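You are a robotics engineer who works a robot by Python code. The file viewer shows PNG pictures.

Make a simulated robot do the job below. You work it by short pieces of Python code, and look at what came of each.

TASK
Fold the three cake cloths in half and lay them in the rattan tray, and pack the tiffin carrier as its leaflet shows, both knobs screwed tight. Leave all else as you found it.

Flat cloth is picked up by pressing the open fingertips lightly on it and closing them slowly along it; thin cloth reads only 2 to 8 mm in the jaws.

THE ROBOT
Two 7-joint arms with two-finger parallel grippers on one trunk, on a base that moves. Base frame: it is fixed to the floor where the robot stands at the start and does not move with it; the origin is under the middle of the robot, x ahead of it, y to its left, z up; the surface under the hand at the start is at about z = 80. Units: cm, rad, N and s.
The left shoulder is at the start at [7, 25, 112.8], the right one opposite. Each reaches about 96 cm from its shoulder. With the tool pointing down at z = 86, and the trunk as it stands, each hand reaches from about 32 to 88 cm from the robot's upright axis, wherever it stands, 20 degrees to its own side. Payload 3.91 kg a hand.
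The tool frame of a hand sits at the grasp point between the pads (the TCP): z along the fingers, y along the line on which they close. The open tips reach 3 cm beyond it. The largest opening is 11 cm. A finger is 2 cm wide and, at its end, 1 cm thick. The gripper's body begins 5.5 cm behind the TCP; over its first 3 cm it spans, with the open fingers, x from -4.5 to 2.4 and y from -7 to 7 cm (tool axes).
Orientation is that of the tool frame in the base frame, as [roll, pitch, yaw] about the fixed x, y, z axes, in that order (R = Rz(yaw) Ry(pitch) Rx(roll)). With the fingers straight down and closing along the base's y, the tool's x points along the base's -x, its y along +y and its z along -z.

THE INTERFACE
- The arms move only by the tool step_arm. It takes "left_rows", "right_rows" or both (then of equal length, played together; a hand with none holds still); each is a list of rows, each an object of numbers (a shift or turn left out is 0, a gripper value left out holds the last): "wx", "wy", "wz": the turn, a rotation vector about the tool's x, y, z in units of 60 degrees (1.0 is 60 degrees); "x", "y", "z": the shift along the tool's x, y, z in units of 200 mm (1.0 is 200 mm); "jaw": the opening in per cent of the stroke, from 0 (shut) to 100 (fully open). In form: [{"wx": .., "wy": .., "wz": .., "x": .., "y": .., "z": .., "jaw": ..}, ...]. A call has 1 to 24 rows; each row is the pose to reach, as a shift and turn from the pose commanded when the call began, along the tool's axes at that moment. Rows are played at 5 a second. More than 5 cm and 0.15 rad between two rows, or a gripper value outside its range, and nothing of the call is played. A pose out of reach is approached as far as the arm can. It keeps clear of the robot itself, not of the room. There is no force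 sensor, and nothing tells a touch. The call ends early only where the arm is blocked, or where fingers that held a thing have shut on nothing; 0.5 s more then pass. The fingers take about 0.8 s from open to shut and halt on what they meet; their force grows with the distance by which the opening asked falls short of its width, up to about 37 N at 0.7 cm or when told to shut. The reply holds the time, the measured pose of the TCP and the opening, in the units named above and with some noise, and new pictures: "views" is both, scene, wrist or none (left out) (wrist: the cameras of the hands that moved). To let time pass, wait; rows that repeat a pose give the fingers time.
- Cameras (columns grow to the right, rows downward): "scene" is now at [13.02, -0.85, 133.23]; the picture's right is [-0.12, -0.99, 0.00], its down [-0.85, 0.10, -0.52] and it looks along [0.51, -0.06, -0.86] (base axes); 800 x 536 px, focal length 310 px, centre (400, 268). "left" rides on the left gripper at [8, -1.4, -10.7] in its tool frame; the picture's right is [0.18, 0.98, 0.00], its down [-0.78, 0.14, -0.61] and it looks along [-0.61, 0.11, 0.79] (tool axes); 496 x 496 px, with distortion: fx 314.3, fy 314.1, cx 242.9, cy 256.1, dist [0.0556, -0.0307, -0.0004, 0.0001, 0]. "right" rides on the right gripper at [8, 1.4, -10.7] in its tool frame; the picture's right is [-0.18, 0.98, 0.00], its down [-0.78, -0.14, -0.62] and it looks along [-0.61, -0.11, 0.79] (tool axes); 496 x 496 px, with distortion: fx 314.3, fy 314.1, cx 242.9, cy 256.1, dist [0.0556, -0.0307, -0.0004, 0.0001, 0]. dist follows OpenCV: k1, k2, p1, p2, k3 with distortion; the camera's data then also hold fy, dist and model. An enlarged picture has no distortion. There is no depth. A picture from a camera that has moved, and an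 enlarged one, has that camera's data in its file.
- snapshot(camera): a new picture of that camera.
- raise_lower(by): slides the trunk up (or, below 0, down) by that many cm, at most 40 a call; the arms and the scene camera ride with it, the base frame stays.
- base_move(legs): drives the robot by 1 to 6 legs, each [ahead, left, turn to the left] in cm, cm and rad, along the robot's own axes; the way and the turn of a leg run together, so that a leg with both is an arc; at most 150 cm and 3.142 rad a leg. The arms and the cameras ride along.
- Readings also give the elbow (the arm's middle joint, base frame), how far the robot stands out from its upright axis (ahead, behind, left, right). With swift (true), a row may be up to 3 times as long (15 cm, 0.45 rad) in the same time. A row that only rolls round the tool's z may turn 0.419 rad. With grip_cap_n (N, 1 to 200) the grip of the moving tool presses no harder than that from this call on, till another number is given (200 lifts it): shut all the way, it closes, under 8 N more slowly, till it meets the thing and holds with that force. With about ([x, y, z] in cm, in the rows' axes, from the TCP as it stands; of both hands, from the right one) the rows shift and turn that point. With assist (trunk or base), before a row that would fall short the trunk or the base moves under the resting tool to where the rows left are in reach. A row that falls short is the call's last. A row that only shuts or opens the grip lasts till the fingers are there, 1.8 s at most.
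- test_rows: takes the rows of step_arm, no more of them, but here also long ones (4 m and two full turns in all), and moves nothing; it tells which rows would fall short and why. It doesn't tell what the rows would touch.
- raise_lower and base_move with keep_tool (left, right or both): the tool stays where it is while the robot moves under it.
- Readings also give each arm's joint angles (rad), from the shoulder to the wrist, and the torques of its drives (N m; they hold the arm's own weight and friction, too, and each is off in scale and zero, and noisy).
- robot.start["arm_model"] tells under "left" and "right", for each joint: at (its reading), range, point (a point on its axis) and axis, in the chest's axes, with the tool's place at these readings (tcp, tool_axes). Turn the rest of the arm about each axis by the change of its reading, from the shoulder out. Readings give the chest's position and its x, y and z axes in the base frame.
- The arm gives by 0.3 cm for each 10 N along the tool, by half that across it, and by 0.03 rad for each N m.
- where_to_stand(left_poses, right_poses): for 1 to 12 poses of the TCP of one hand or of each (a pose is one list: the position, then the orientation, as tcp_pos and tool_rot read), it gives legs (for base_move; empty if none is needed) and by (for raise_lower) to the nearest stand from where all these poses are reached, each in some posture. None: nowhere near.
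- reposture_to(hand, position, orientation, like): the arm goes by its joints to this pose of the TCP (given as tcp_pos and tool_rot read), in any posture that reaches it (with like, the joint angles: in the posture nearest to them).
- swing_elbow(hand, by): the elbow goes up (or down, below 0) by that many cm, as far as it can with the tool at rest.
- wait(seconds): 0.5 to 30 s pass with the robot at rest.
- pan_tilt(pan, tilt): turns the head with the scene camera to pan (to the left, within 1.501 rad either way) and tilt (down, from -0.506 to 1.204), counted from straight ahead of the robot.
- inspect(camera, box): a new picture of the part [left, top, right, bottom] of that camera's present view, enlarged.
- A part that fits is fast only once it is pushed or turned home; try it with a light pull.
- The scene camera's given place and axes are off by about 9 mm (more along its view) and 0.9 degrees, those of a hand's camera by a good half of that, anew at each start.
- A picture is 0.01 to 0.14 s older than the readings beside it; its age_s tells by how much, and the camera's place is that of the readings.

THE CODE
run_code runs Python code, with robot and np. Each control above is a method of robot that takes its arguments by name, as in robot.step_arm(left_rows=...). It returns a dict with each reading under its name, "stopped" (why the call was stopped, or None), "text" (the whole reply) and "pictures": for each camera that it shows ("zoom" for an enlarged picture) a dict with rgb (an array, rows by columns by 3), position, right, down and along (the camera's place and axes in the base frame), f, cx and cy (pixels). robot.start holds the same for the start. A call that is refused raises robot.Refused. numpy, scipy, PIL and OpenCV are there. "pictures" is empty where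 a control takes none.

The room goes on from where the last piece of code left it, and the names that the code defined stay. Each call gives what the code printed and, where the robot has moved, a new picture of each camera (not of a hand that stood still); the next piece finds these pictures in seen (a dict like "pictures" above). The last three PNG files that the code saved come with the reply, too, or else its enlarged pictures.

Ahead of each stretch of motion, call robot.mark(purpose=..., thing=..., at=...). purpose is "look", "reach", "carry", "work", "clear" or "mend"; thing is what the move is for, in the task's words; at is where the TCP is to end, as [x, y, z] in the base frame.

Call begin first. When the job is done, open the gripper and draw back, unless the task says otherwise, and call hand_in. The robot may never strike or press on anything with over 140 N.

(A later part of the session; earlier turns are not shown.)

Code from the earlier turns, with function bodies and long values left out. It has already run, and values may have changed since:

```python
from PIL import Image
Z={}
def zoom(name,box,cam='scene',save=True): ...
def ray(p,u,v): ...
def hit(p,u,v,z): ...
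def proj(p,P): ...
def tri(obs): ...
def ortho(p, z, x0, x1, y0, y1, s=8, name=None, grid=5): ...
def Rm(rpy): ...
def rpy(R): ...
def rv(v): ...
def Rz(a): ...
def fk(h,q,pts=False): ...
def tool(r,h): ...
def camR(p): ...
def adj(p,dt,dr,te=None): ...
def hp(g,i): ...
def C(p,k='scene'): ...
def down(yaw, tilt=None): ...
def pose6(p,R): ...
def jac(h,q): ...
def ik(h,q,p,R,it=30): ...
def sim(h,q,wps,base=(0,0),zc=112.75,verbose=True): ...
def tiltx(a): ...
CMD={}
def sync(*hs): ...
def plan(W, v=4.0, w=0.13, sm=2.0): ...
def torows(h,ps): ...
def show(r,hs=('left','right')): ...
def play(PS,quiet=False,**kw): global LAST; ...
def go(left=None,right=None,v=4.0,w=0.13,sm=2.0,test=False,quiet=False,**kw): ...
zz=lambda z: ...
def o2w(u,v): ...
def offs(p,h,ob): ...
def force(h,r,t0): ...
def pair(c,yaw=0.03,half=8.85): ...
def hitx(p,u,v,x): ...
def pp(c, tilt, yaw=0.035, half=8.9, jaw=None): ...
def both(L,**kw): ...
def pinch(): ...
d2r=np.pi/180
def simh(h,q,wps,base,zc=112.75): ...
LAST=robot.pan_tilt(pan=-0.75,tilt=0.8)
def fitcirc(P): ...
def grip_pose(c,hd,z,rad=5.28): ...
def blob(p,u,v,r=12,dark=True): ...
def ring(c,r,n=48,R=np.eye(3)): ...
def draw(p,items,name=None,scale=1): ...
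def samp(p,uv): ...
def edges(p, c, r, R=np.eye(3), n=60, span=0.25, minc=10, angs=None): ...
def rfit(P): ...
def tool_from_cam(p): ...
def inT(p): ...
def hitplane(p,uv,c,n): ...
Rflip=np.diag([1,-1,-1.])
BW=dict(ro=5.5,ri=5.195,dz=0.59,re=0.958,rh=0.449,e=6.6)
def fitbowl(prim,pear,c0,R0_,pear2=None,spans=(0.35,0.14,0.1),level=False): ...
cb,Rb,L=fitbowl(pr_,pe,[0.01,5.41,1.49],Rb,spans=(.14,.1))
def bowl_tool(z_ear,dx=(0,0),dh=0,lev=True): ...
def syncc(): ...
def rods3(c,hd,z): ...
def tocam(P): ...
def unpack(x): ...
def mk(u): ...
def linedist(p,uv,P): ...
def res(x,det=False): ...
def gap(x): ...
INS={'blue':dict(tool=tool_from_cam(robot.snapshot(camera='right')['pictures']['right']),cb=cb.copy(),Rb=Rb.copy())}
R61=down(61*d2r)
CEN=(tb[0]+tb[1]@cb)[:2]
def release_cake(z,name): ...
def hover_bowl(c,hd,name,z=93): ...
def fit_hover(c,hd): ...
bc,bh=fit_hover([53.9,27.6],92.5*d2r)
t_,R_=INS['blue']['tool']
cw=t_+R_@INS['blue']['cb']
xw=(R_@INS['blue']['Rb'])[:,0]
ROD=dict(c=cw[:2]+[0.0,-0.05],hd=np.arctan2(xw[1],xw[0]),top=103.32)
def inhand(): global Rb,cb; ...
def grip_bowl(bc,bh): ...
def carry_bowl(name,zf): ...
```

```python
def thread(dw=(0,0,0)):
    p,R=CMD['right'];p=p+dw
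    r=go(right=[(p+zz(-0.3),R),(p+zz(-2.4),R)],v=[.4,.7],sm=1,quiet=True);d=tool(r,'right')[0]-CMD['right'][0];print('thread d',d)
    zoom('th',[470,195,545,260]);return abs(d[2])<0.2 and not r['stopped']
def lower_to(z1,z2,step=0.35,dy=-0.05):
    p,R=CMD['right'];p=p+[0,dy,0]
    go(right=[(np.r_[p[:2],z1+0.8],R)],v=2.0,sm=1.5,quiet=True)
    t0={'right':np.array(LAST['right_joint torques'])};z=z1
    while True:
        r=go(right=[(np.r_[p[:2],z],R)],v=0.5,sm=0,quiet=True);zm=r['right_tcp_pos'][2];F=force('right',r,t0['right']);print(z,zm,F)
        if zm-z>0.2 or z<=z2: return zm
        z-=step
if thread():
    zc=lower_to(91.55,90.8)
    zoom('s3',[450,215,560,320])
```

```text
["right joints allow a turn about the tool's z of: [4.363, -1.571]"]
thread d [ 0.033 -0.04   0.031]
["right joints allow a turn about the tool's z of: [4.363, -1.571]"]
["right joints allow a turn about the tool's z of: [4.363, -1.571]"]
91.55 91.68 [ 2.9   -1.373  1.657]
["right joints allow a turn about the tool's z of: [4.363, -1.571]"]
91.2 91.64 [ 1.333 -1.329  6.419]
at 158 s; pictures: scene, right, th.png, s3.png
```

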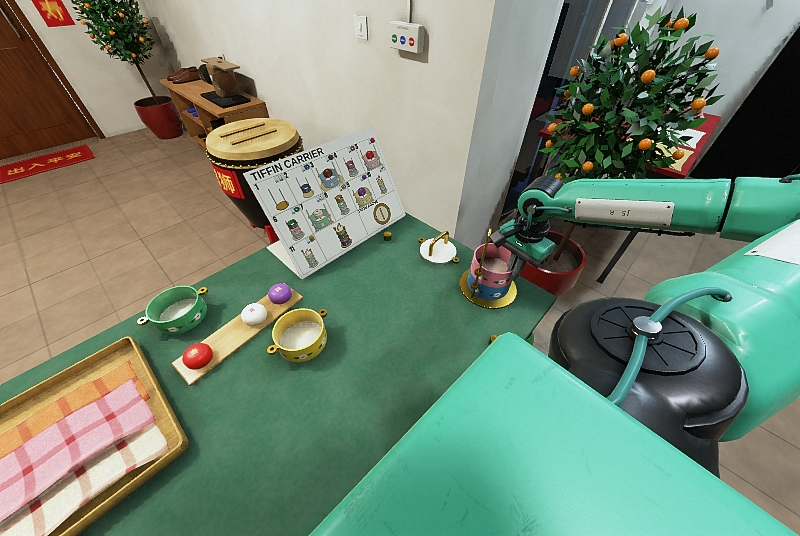

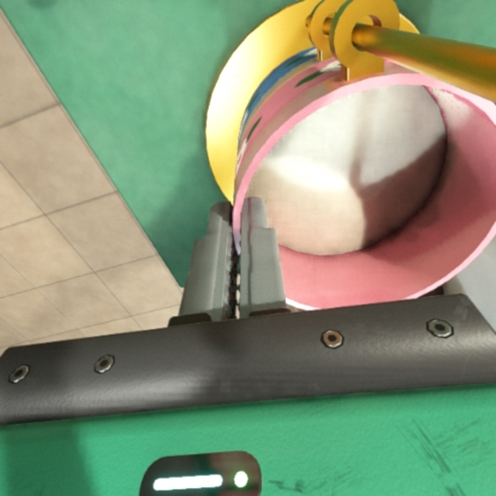

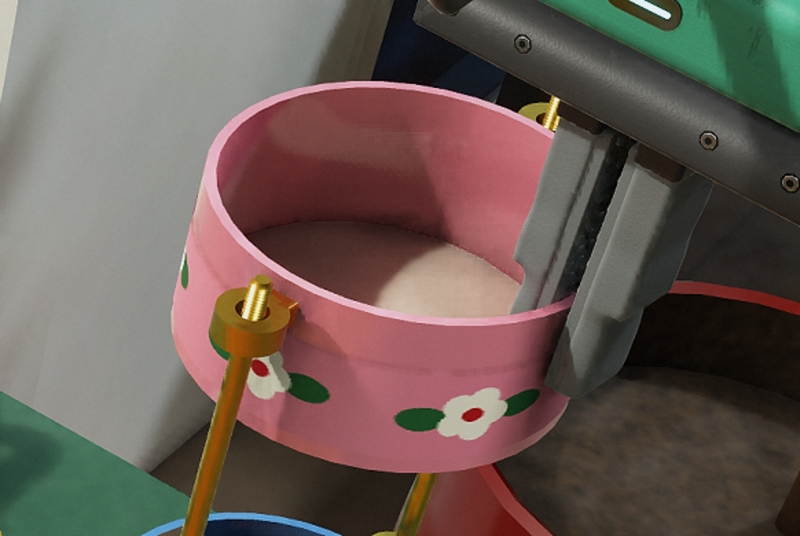

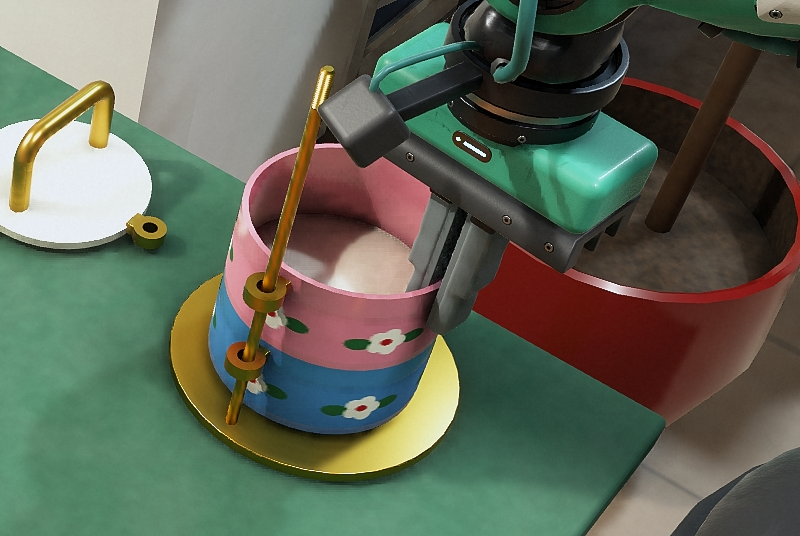

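```python
def release_bowl(name,zc):
    p,R=CMD['right'];robot.mark(purpose="clear",thing=name,at=[p[0],p[1],109])
    go(right=[(np.r_[p[:2],zc],R,18)],sm=0,quiet=True)
    go(right=[([p[0],p[1],108.5],R,18)],v=3.5,sm=1.5,quiet=True)
def hover_cake(c,name):
    robot.mark(purpose="reach",thing=name,at=[c[0],c[1],83.7]);p,R=CMD['right']
    go(right=[([34,-28,111],R,25),([c[0]-3,c[1]-4.4,100],R61,66),([c[0],c[1],90],R61,66)],v=[3.5,4.6,3.5],sm=2)
    zoom('ck',[130,40,380,290],'right')
release_bowl("pink tier of the tiffin carrier",91.66)
hover_cake([66.1,29.4],"red cake")
```

```text
["right joints allow a turn about the tool's z of: [4.363, -1.571]"]
["right joints allow a turn about the tool's z of: [4.363, -1.571]"]
["right joints allow a turn about the tool's z of: [3.142, -2.967]"]
t 165.0 rows 21
r [66.18 29.45 90.15] rot [-3.141 -0.002  1.066] w 7.26 d [0.08 0.05 0.15] dr [ 0.002 -0.     0.001] 
  q [1.323, 0.127, -1.459, 1.171, -1.829, 1.541, -0.037] elb [45.01, -1.41, 110.9] tq [23.78, -2.16, 5.9, 5.84, -0.61, 0.18, 0.21]
at 165 s; pictures: scene, right, ck.png
```

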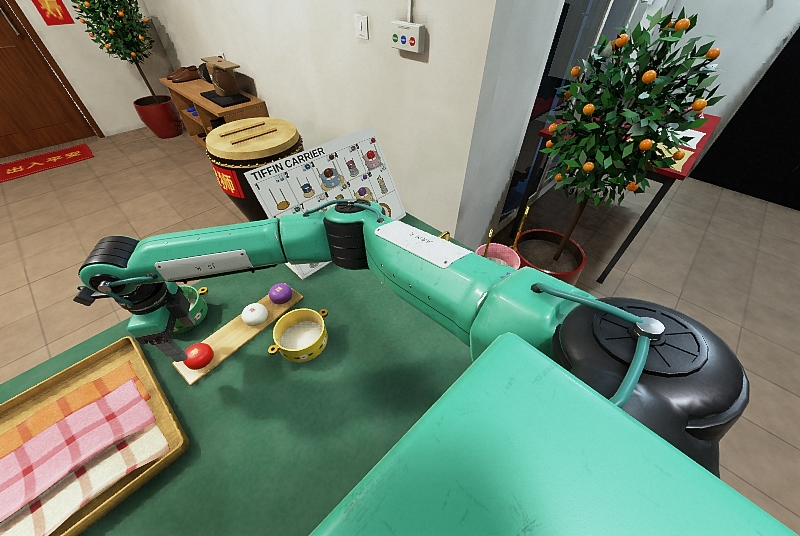

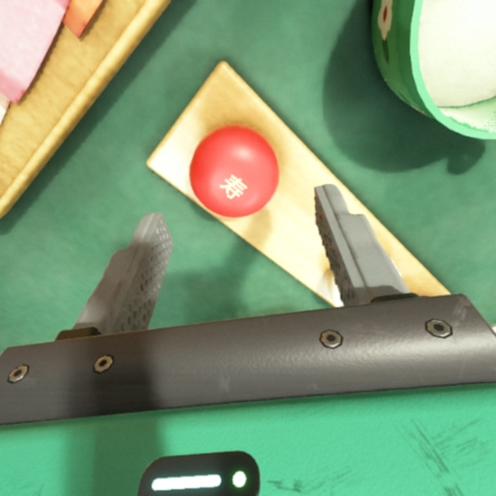

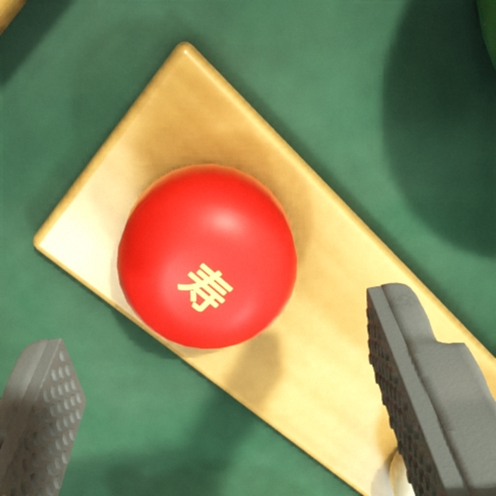

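```python
def grip_cake(sil,ch):
    ck=C(Z['ck'],'right2');a,b=hit(ck,*sil,81.55),hit(ck,*ch,83.4);c=(a+b)/2*[1,1,0]+[-0.05,-0.03,0];print(a,b)
    syncc()
    r=go(right=[(c+zz(87),R61),(c+zz(83.7),R61,62)],v=[2.2,1.4],sm=1.5)
    r=play({'right':[(c+zz(83.7),R61,0)]*2},grip_cap_n=5,quiet=True);print('w',r['right_gripper_width'])
    r=go(right=[(c+zz(85),R61),(c+zz(89),R61)],v=[.8,1.8],sm=1.5,quiet=True);print('w',r['right_gripper_width'])
    zoom('ck2',[130,90,380,340],'right');return (not r['stopped']) and r['right_gripper_width']>4.3
def carry_cake(name,zf):
    robot.mark(purpose="carry",thing=name,at=[CEN[0],CEN[1],zf]);R=R61;p0=CMD['right'][0];m=p0*0.62+np.r_[CEN,0]*0.38
    r=go(right=[([m[0],m[1],106],R),([CEN[0]+3,CEN[1]+3,110.5],R),([CEN[0],CEN[1],109.5],R)],v=[4,4,2.5],sm=2.5,quiet=True)
    if r['stopped']: return False
    syncc()
    r=go(right=[([CEN[0],CEN[1],107],R),([CEN[0],CEN[1],zf+1.5],R),([CEN[0],CEN[1],zf],R)],v=[2,2.4,0.8],sm=1.5)
    zoom('s3',[450,190,570,320]);return not r['stopped']
if grip_cake((207,256),(205,288)): carry_cake("red cake",89.4)
```

```text
[65.943 29.749 81.55 ] [65.802 29.6   83.4  ]
["right joints allow a turn about the tool's z of: [3.142, -2.967]"]
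t 167.2 rows 6
r [65.77 29.5  83.67] rot [-3.141  0.     1.065] w 6.97 d [-0.053 -0.145 -0.03 ] dr [0.    0.001 0.   ] 
  q [1.246, 0.11, -1.504, 1.114, -1.876, 1.452, -0.058] elb [44.2, -0.71, 107.79] tq [23.35, -3.05, 5.42, 6.7, -0.48, 0.15, 0.12]
["right joints allow a turn about the tool's z of: [3.142, -2.967]"]
w 4.95
["right joints allow a turn about the tool's z of: [3.142, -2.967]"]
w 4.91
["right joints allow a turn about the tool's z of: [3.84, -1.92]"]
["right joints allow a turn about the tool's z of: [3.84, -1.92]"]
t 179.8 rows 12
r [ 34.74 -35.14  89.47] rot [3.14  0.003 1.065] w 4.91 d [-0.094 -0.006  0.07 ] dr [-0.003  0.     0.   ] 
  q [1.253, 1.773, -1.639, 1.904, -1.642, 1.189, -0.927] elb [0.21, -37.69, 122.49] tq [1.98, 6.36, 5.63, 4.19, -0.49, 0.24, 0.17]
at 180 s; pictures: scene, right, ck2.png, s3.png
```

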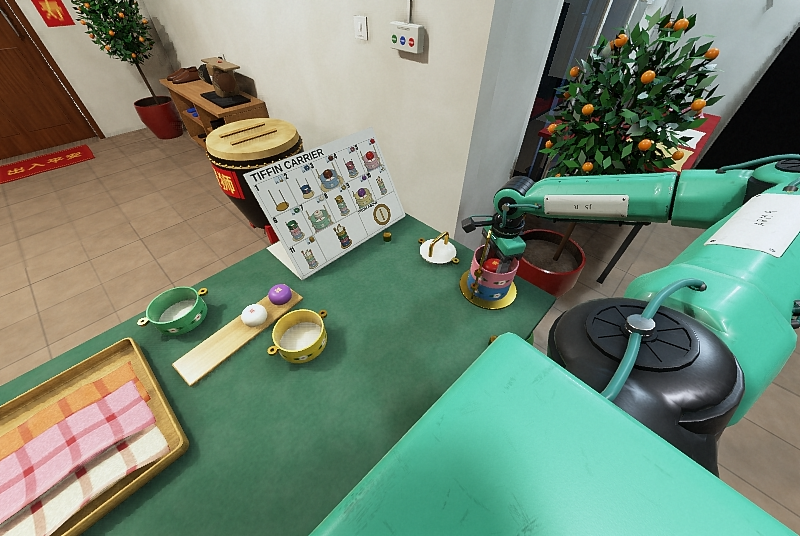

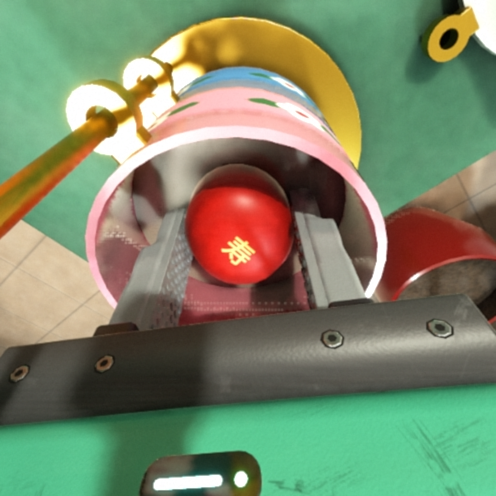

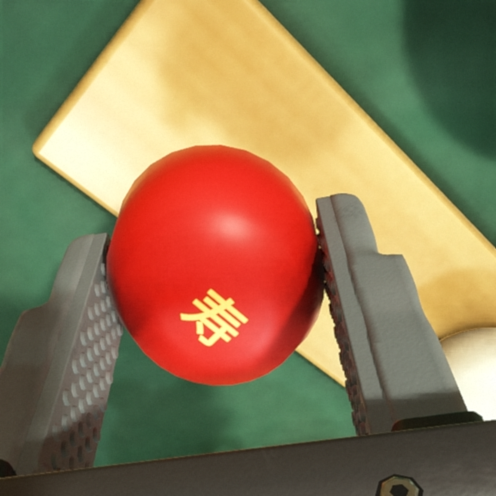

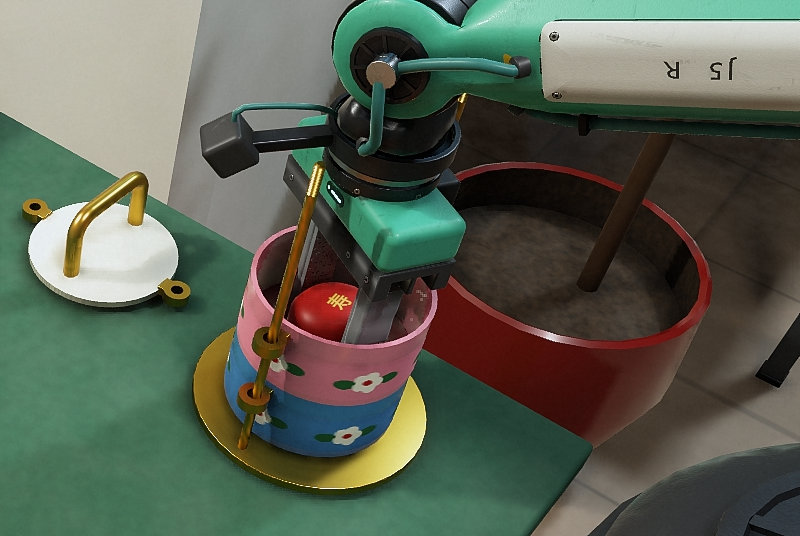

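```python
m2=C(Z['m2']);a,b=hit(m2,11,157,84.6),hit(m2,219,55,84.6);gc=((a+b)/2)[:2];gh=np.arctan2(*(a-b)[[1,0]]);print(gc,gh/d2r,np.linalg.norm(a-b))
release_cake(89.3,"red cake")
p,R=grip_pose(gc,gh,93,5.3)
t=go(right=[([38,-29,111],None),(p+[-3,-3,8],R),(p+R[:,0],R),(p+zz(-7.1),R),(p+zz(0),R)],test=True)
if 'every row' in t['text']:
    hover_bowl(gc,gh,"green tier of the tiffin carrier")
    bc,bh=fit_hover(gc,gh);print(bc,bh/d2r)
```

```text
[81.108 28.321] 88.81842653009431 13.062948919994849
["right joints allow a turn about the tool's z of: [3.84, -1.92]"]
w 6.4
["right joints allow a turn about the tool's z of: [3.84, -1.92]"]
27 every row is in reach
["right joints allow a turn about the tool's z of: [3.84, -2.094]"]
t 187.8 rows 22
r [75.99 29.42 93.02] rot [-3.136 -0.002  1.545] w 2.62 d [ 0.16 -0.01  0.02] dr [ 0.002  0.006 -0.005] 
  q [1.419, -0.105, -1.447, 0.571, -1.768, 1.517, -0.878] elb [45.39, 7.89, 114.71] tq [26.54, -2.94, 2.46, 5.35, -0.63, 0.22, 0.19]
inl 0.87 of 366 c [81.154 28.386 84.501] rot [-0.     0.     0.007]
[81.154 28.386 84.501] 89.2072899433872
at 188 s; pictures: scene, right, in.png, fit.png
```

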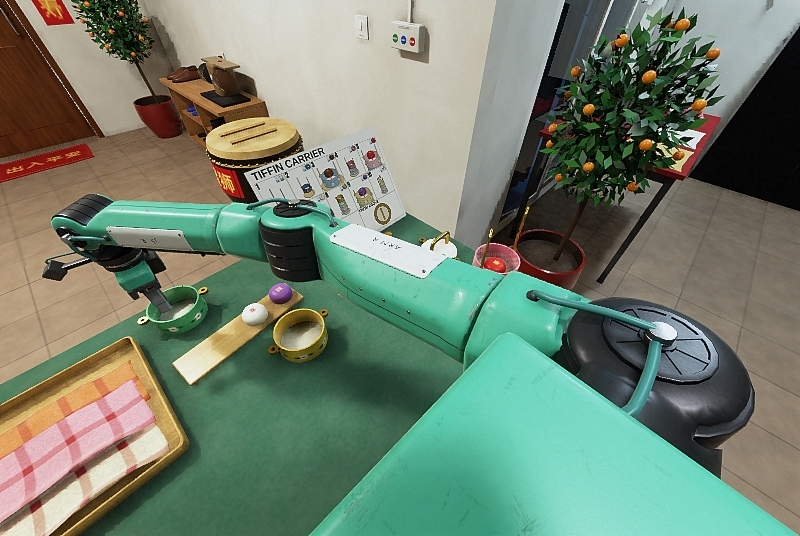

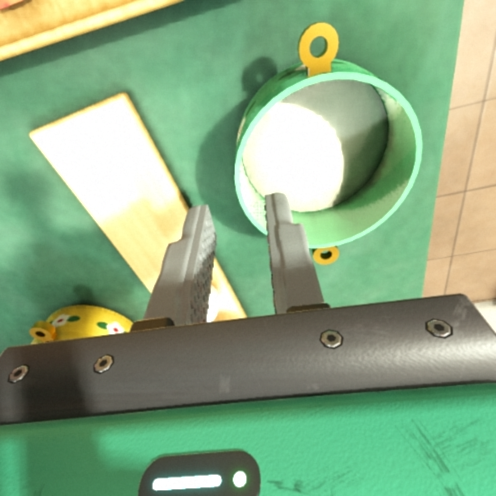

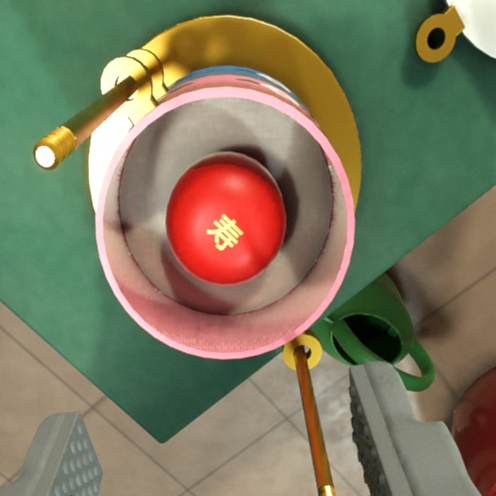

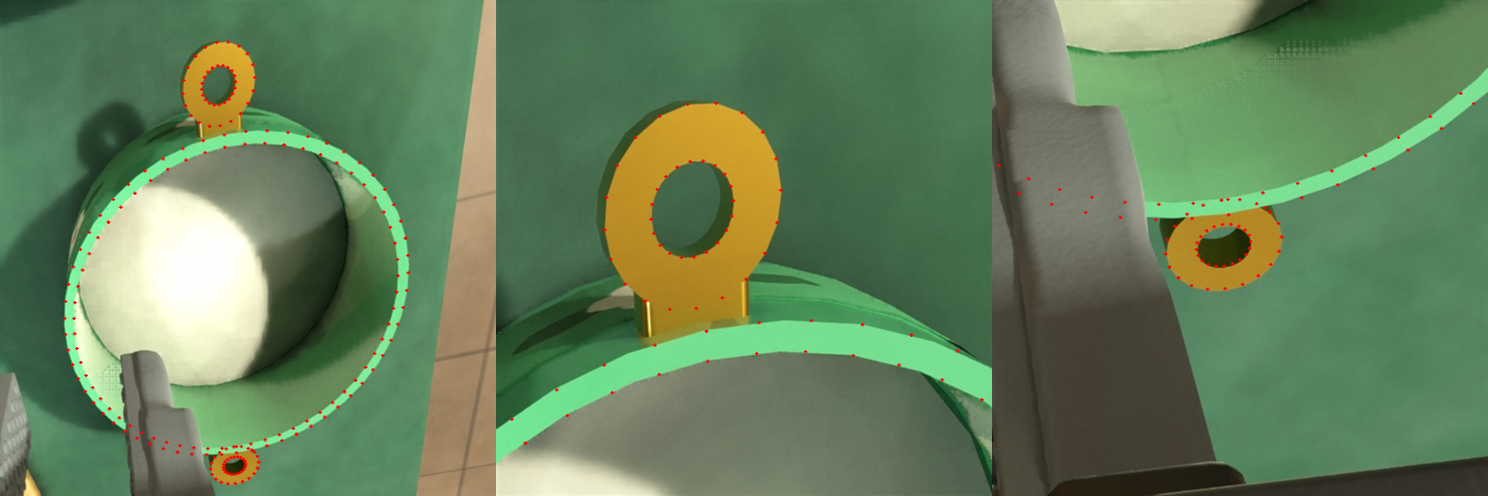

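```python
grip_bowl(bc,bh)
if 0.25<LAST['right_gripper_width']<0.6 and abs(cb[1]-5.4)<0.2 and abs(cb[0])<0.4:
    carry_bowl("green tier of the tiffin carrier",96.6)
```

```text
["right joints allow a turn about the tool's z of: [4.014, -1.92]"]
["right joints allow a turn about the tool's z of: [4.014, -1.92]"]
t 190.8 rows 1
r [75.66 28.39 85.93] rot [3.14  0.002 1.562] w 0.37 d [-0.115 -0.071  0.03 ] dr [-0.002 -0.002  0.005] 
  q [1.33, -0.108, -1.482, 0.527, -1.794, 1.417, -0.923] elb [44.71, 8.11, 111.2] tq [26.07, -2.29, 2.27, 4.92, -0.62, 0.26, 0.2]
inl 0.95 of 205 c [0.021 5.372 1.419] rot [-0.008 -0.006 -0.005]
yaw in hand 0.015347607652006868 up [-0.006 -0.009 -1.   ]
["right joints allow a turn about the tool's z of: [4.363, -1.571]"]
inl 0.92 of 213 c [-0.013  5.398  1.443] rot [-0.003 -0.006  0.001]
yaw in hand 0.02141737275201777 up [-0.006 -0.004 -1.   ]
["right joints allow a turn about the tool's z of: [4.363, -1.571]"]
t 199.9 rows 6
r [ 29.46 -34.61 106.06] rot [-3.136  0.007  1.511] w 0.37 d [-0.     0.102 -0.021] dr [-0.001  0.002 -0.   ] 
  q [1.442, 1.976, -1.36, 2.058, -1.491, 1.632, -1.424] elb [-7.71, -35.61, 122.9] tq [-2.04, 0.65, 6.87, 2.54, -0.48, 0.26, 0.26]
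ears [array([ 35.4  , -28.37 , 104.602]), array([ 34.325, -41.526, 104.627])] rods (array([ 35.375, -28.476, 103.32 ]), array([ 34.309, -41.633, 103.32 ]))
expected tip px [222.288 148.45 ]
at 200 s; pictures: scene, right, fit.png, pe.png, s3.png
```

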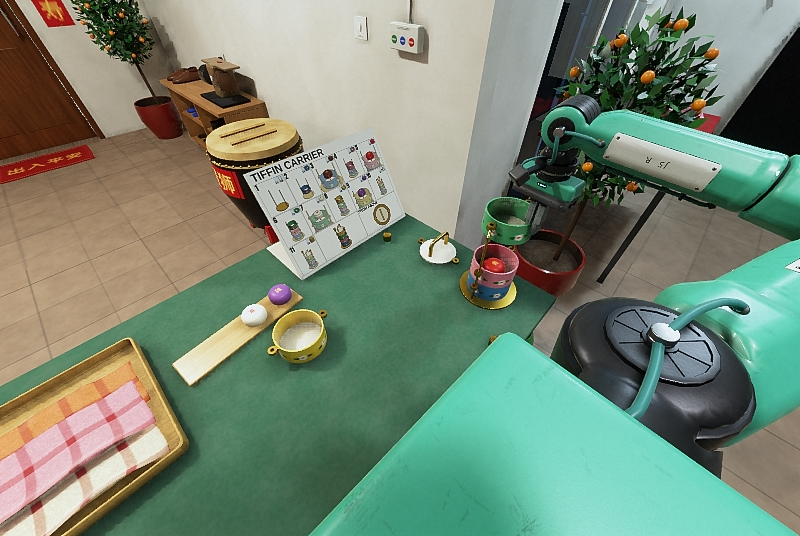

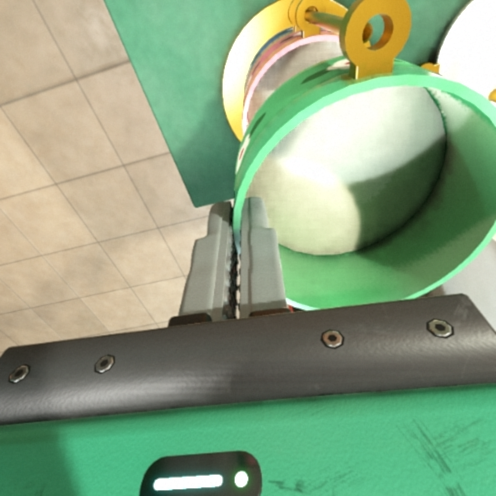

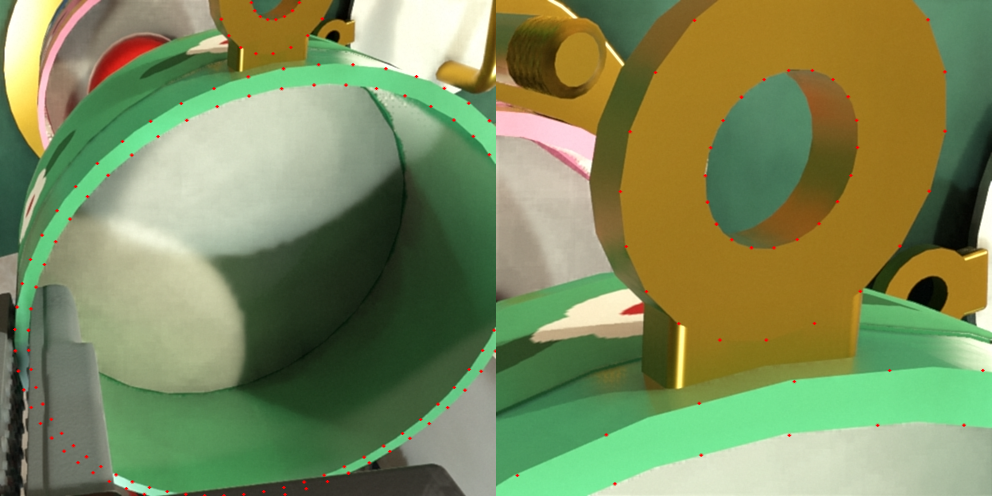

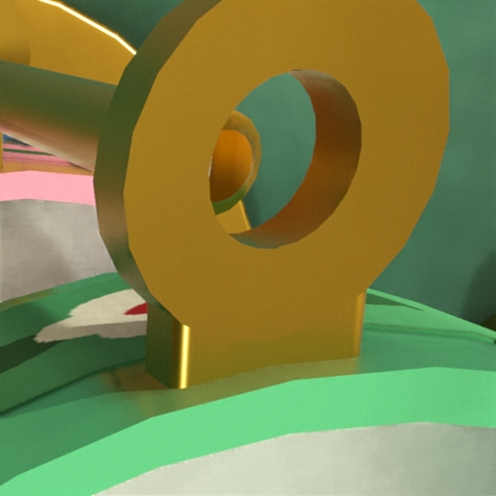

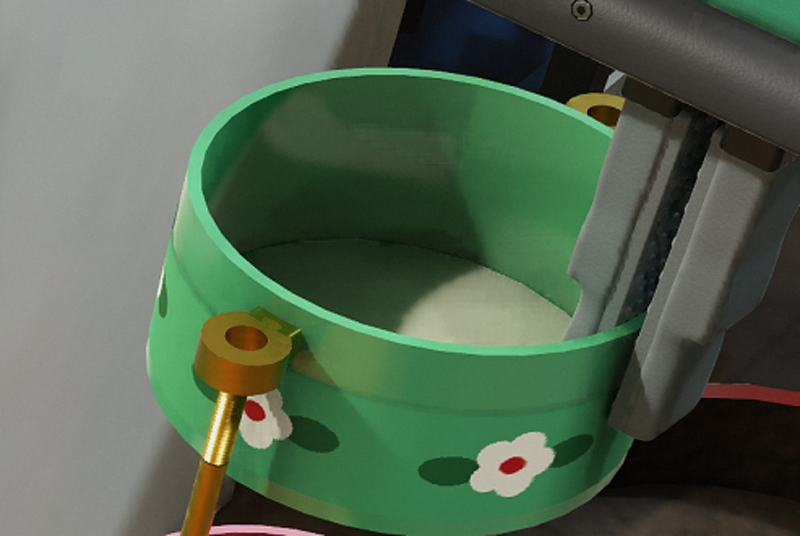

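```python
def tipfix(uv):
    t_,R_=CMD['right'];E1=cb+Rb[:,0]*6.6;gap=(t_+R_@E1)[2]-ROD['top'];d=hit(inT(Z['pe']),*uv,E1[2]+gap)-E1;dw=R_@np.r_[d[:2],0];print('fix',dw);return dw*[1,1,0]
if thread(tipfix((223,163))):
    zc=lower_to(96.4,95.8,dy=-0.02)
    zoom('s3',[450,205,560,315])
```

```text
fix [ 0.004 -0.084  0.001]
["right joints allow a turn about the tool's z of: [4.363, -1.571]"]
thread d [ 0.024 -0.017 -0.001]
["right joints allow a turn about the tool's z of: [4.363, -1.571]"]
["right joints allow a turn about the tool's z of: [4.363, -1.571]"]
96.4 96.66 [-1.159  0.261  4.918]
at 203 s; pictures: scene, right, th.png, s3.png
```

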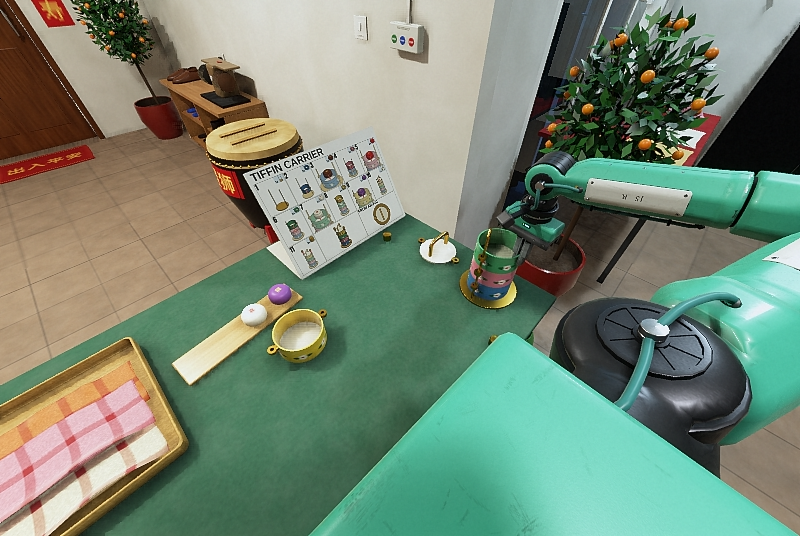

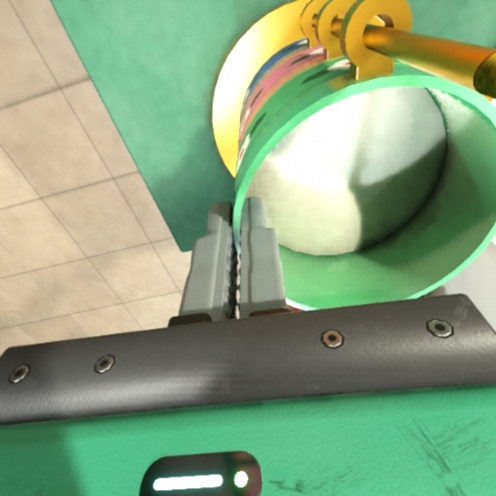

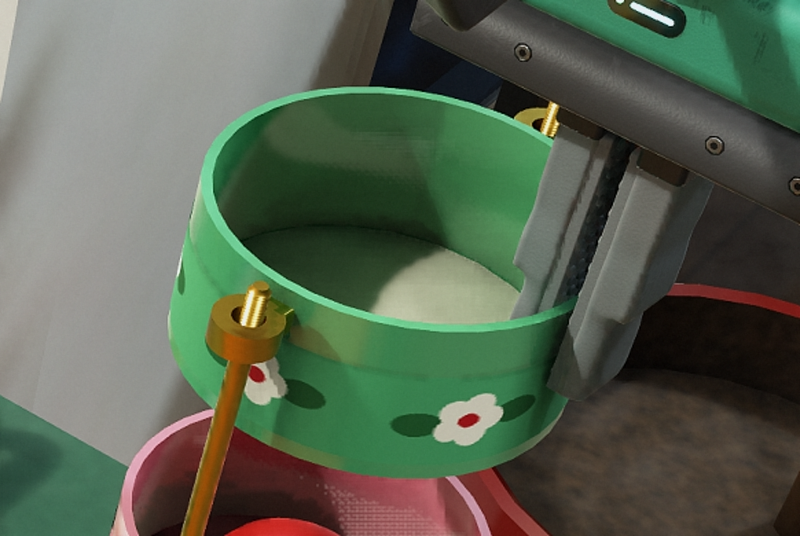

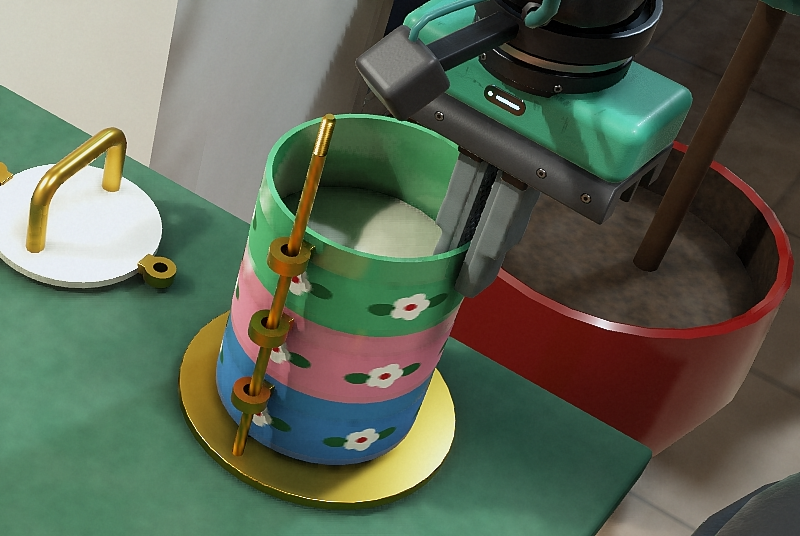

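```python
release_bowl("green tier of the tiffin carrier",96.66)
hover_cake([68.1,15.7],"white cake")
```

```text
["right joints allow a turn about the tool's z of: [4.363, -1.571]"]
["right joints allow a turn about the tool's z of: [4.363, -1.571]"]
["right joints allow a turn about the tool's z of: [3.491, -2.793]"]
t 210.4 rows 19
r [68.03 15.85 90.06] rot [-3.138 -0.002  1.072] w 7.28 d [-0.07  0.15  0.06] dr [0.003 0.002 0.007] 
  q [1.312, 0.391, -1.426, 1.297, -1.81, 1.545, -0.185] elb [42.69, -11.7, 110.71] tq [23.65, -0.35, 6.3, 6.15, -0.5, 0.32, 0.17]
at 210 s; pictures: scene, right, ck.png
```

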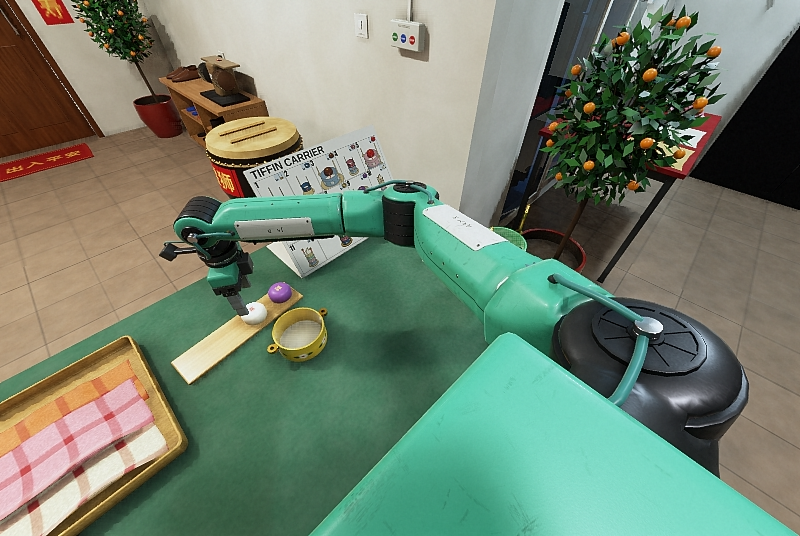

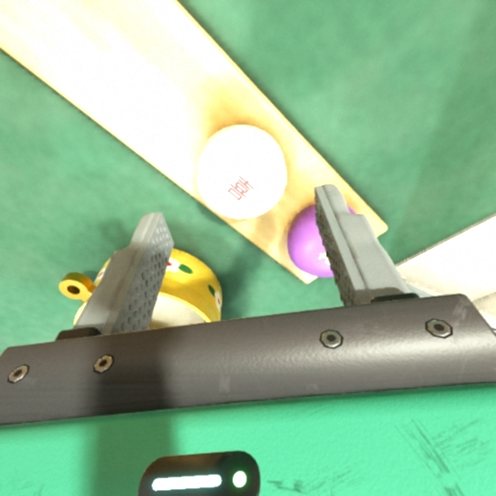

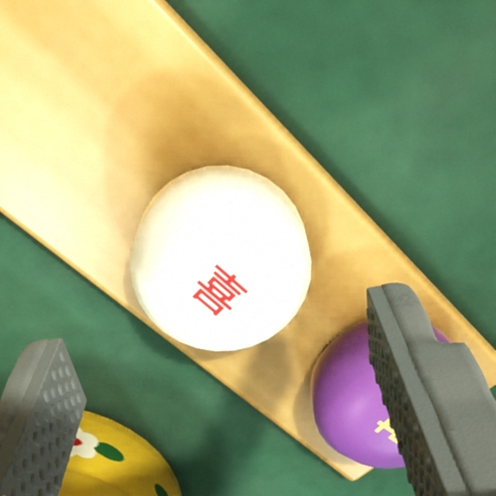

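```python
if grip_cake((221,258),(220,290)): carry_cake("white cake",94.38)
```

```text
[68.075 15.865 81.55 ] [67.948 15.719 83.4  ]
["right joints allow a turn about the tool's z of: [3.316, -2.793]"]
t 212.1 rows 6
r [67.84 15.75 83.73] rot [-3.14   0.004  1.063] w 6.84 d [-0.122 -0.012  0.03 ] dr [-0.003  0.003 -0.002] 
  q [1.239, 0.372, -1.463, 1.237, -1.861, 1.457, -0.201] elb [42.19, -10.91, 107.8] tq [23.92, -0.45, 5.67, 6.4, -0.47, 0.21, 0.08]
["right joints allow a turn about the tool's z of: [3.316, -2.793]"]
w 4.93
["right joints allow a turn about the tool's z of: [3.491, -2.793]"]
w 4.6
["right joints allow a turn about the tool's z of: [3.84, -1.92]"]
["right joints allow a turn about the tool's z of: [3.84, -1.92]"]
t 223.6 rows 10
r [ 34.79 -35.13  94.74] rot [ 3.138 -0.004  1.061] w 4.62 d [-0.044  0.004  0.36 ] dr [ 0.002 -0.005 -0.004] 
  q [1.316, 1.819, -1.546, 1.936, -1.592, 1.333, -0.944] elb [-1.49, -37.39, 122.29] tq [-0.94, 2.65, 4.2, 4.3, -0.43, 0.12, 0.15]
at 224 s; pictures: scene, right, ck2.png, s3.png
```

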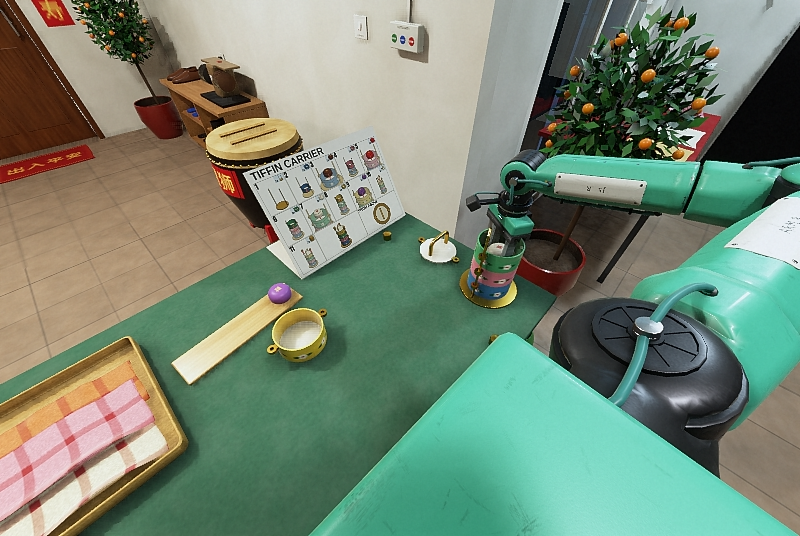

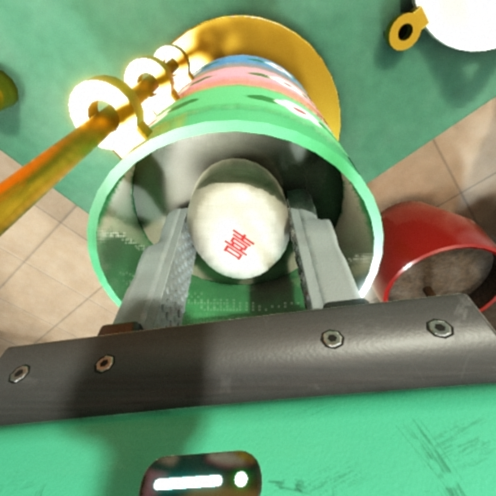

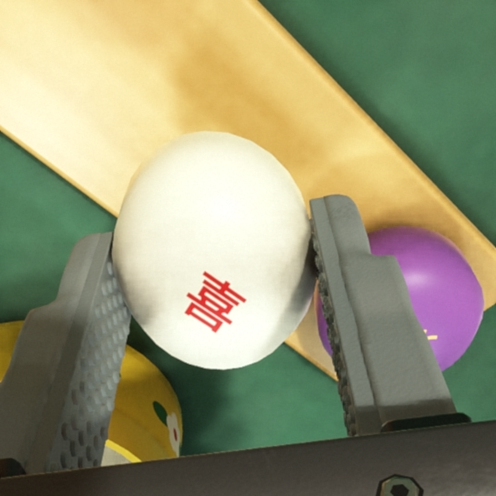

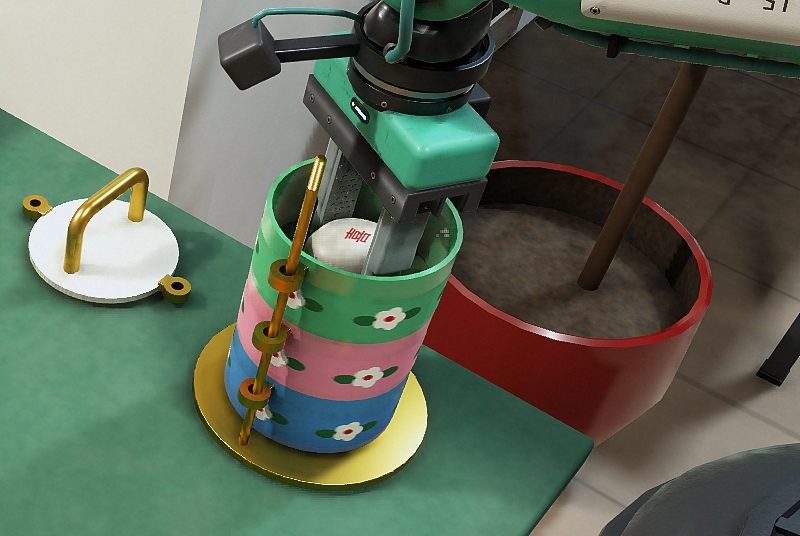

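```python
m2=C(Z['m2']);a,b=hit(m2,461,257,84.6),hit(m2,637,129,84.6);yc=((a+b)/2)[:2];yh=np.arctan2(*(a-b)[[1,0]]);print(yc,yh/d2r,np.linalg.norm(a-b))
release_cake(94.75,"white cake")
hover_bowl(yc,yh,"yellow tier of the tiffin carrier")
bc,bh=fit_hover(yc,yh);print(bc,bh/d2r)
```

```text
[54.71  10.505] 93.17434086100435 13.276186223897854
["right joints allow a turn about the tool's z of: [3.84, -1.92]"]
w 6.42
["right joints allow a turn about the tool's z of: [3.84, -1.92]"]
["right joints allow a turn about the tool's z of: [3.491, -2.618]"]
t 230.2 rows 16
r [49.38 11.2  93.14] rot [-3.14  -0.002  1.625] w 2.53 d [ 0.017 -0.01   0.14 ] dr [ 0.002  0.002 -0.001] 
  q [1.271, 0.733, -1.424, 2.019, -1.796, 1.613, -0.363] elb [35.89, -23.49, 111.1] tq [17.51, 1.08, 6.14, 5.73, -0.49, 0.19, 0.14]
inl 0.86 of 353 c [54.659 10.797 84.405] rot [ 0.     0.    -0.005]
[54.659 10.797 84.405] 92.90575438372039
at 230 s; pictures: scene, right, in.png, fit.png
```

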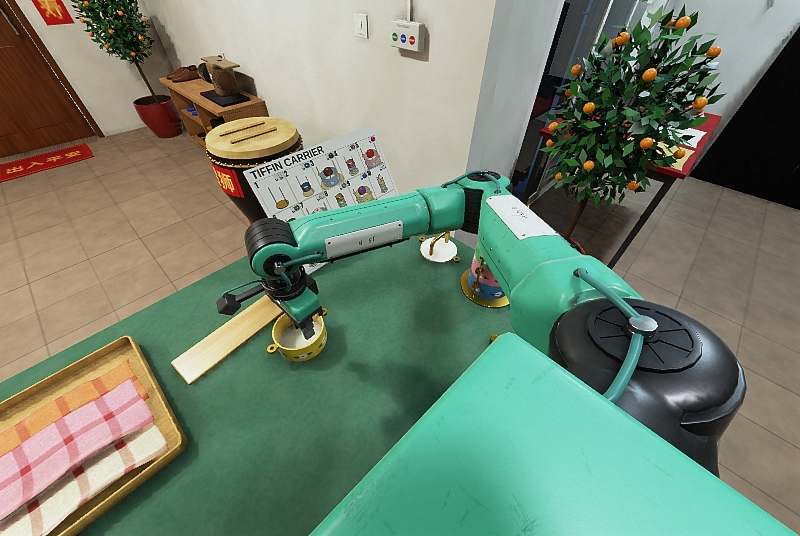

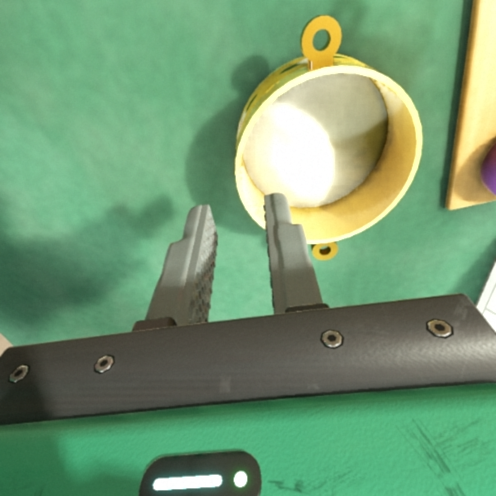

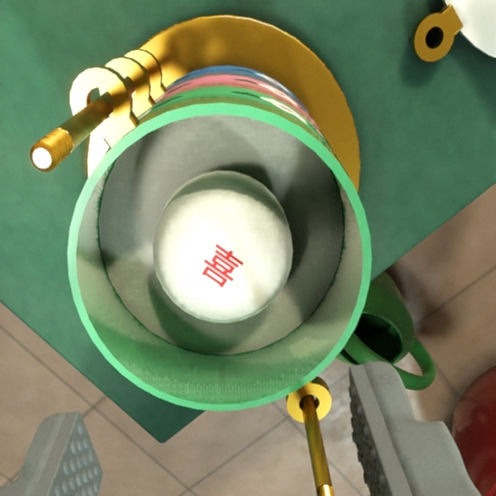

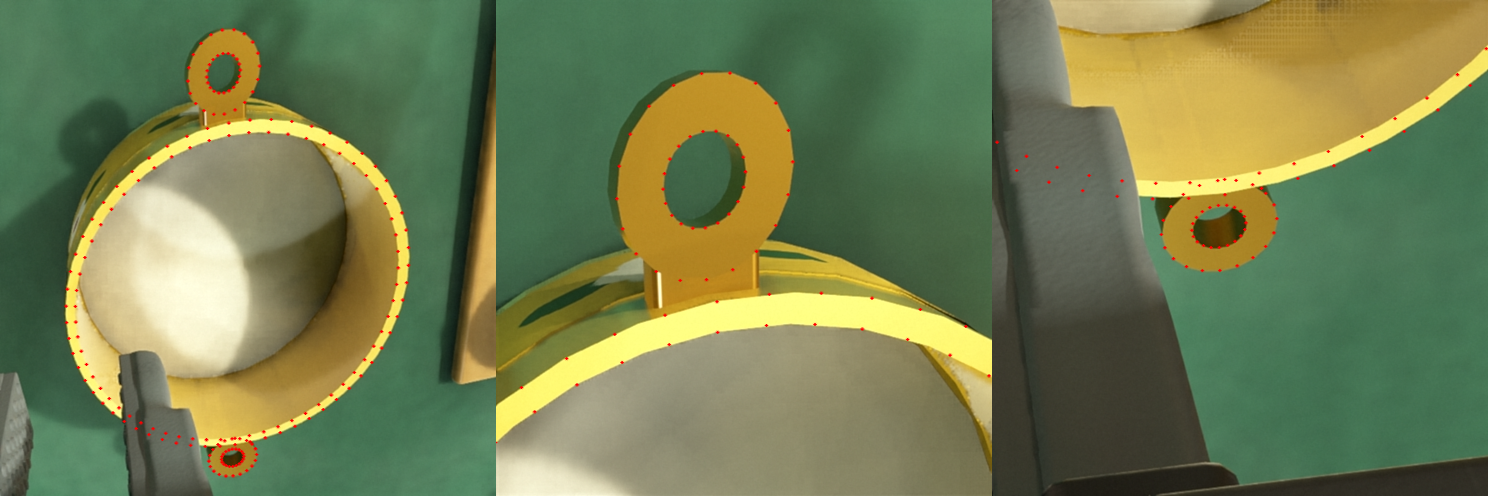

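```python
zoom('el',[440,160,560,320])
LAST=robot.swing_elbow(hand='right',by=9);show(LAST,['right'])
zoom('el2',[440,160,560,320])
```

```text
r [49.39 11.17 93.08] rot [-3.141  0.     1.625] w 2.53 d [ 0.027 -0.04   0.08 ] dr [-0.     0.001 -0.001] 
  q [1.569, 0.724, -1.789, 2.018, -1.672, 1.372, -0.323] elb [37.41, -23.3, 119.71] tq [17.1, -1.12, 6.53, 4.17, -0.54, 0.32, 0.14]
at 231 s; pictures: scene, el.png, el2.png
```

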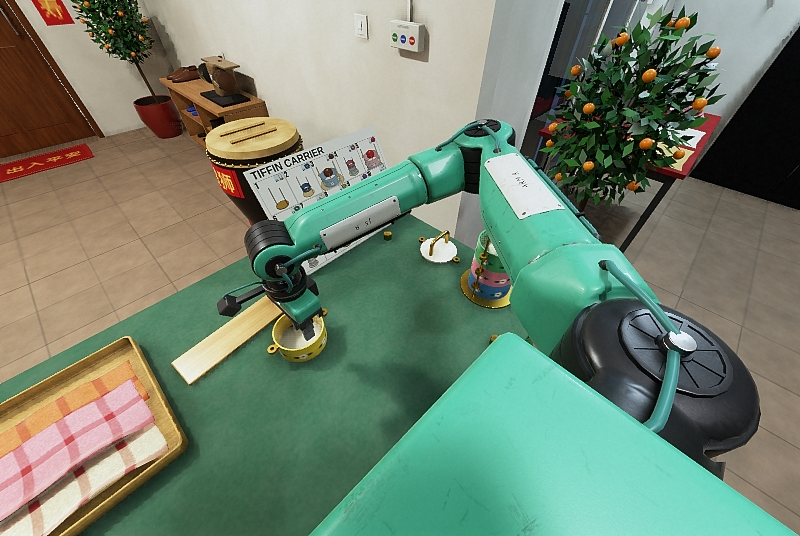

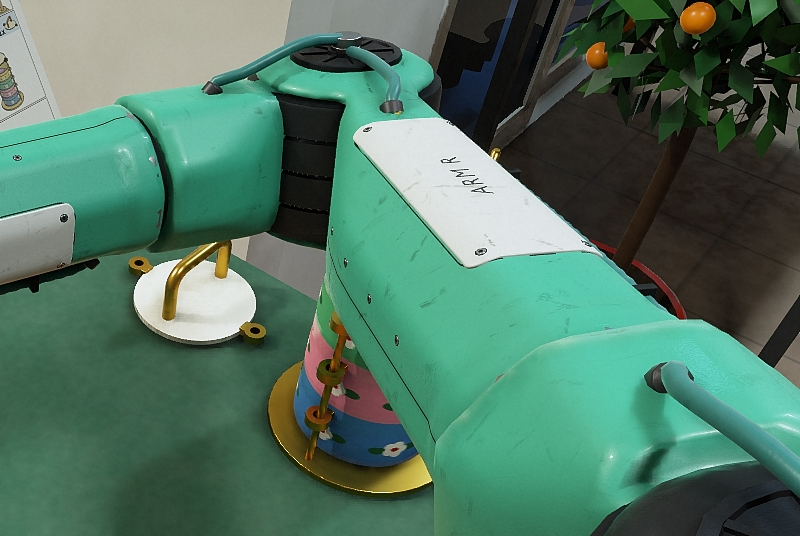

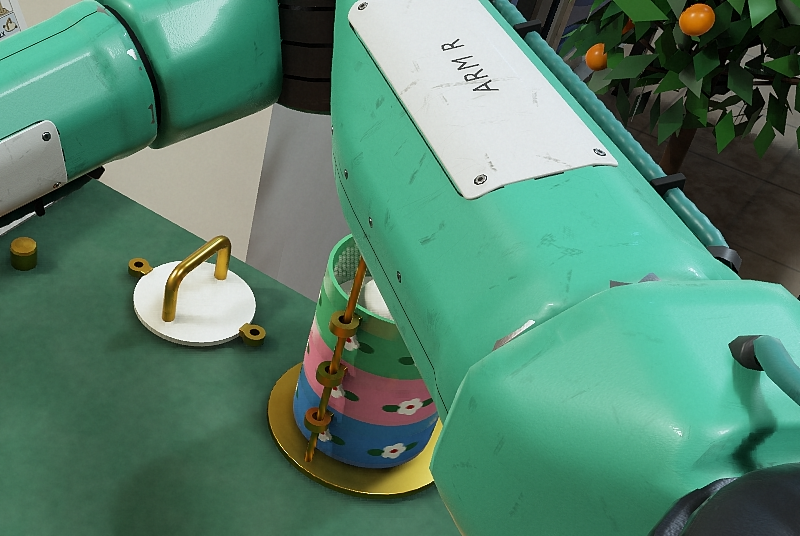

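```python
grip_bowl(bc,bh)
if 0.25<LAST['right_gripper_width']<0.6 and abs(cb[1]-5.4)<0.2 and abs(cb[0])<0.4:
    carry_bowl("yellow tier of the tiffin carrier",101.6)
```

```text
["right joints allow a turn about the tool's z of: [3.316, -2.618]"]
["right joints allow a turn about the tool's z of: [3.316, -2.618]"]
t 233.6 rows 1
r [49.29 10.51 85.97] rot [-3.141  0.     1.623] w 0.37 d [ 0.004 -0.014  0.07 ] dr [-0.     0.001  0.001] 
  q [1.475, 0.712, -1.864, 1.97, -1.787, 1.274, -0.326] elb [37.51, -22.89, 116.41] tq [17.89, -0.84, 6.06, 6.0, -0.62, 0.01, 0.15]
inl 0.96 of 214 c [-0.006  5.388  1.555] rot [-0.007 -0.005 -0.002]
yaw in hand -0.023535403515808934 up [-0.006 -0.007 -1.   ]
["right joints allow a turn about the tool's z of: [4.363, -1.571]"]
inl 0.90 of 218 c [0.017 5.401 1.575] rot [-0.004 -0.005 -0.01 ]
yaw in hand -0.02790048097776784 up [-0.005 -0.004 -1.   ]
["right joints allow a turn about the tool's z of: [4.363, -1.571]"]
t 240.1 rows 6
r [ 29.48 -34.5  106.17] rot [-3.133  0.005  1.461] w 0.37 d [ 0.001 -0.022 -0.048] dr [ 0.001  0.004 -0.001] 
  q [1.545, 1.963, -1.405, 2.056, -1.501, 1.698, -1.367] elb [-7.39, -35.8, 120.71] tq [-1.95, -1.22, 6.54, 2.97, -0.58, 0.16, 0.14]
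ears [array([ 35.402, -28.484, 104.549]), array([ 34.309, -41.638, 104.56 ])] rods (array([ 35.375, -28.476, 103.32 ]), array([ 34.309, -41.633, 103.32 ]))
expected tip px [169.84  152.798]
at 240 s; pictures: scene, right, fit.png, pe.png, s3.png
```

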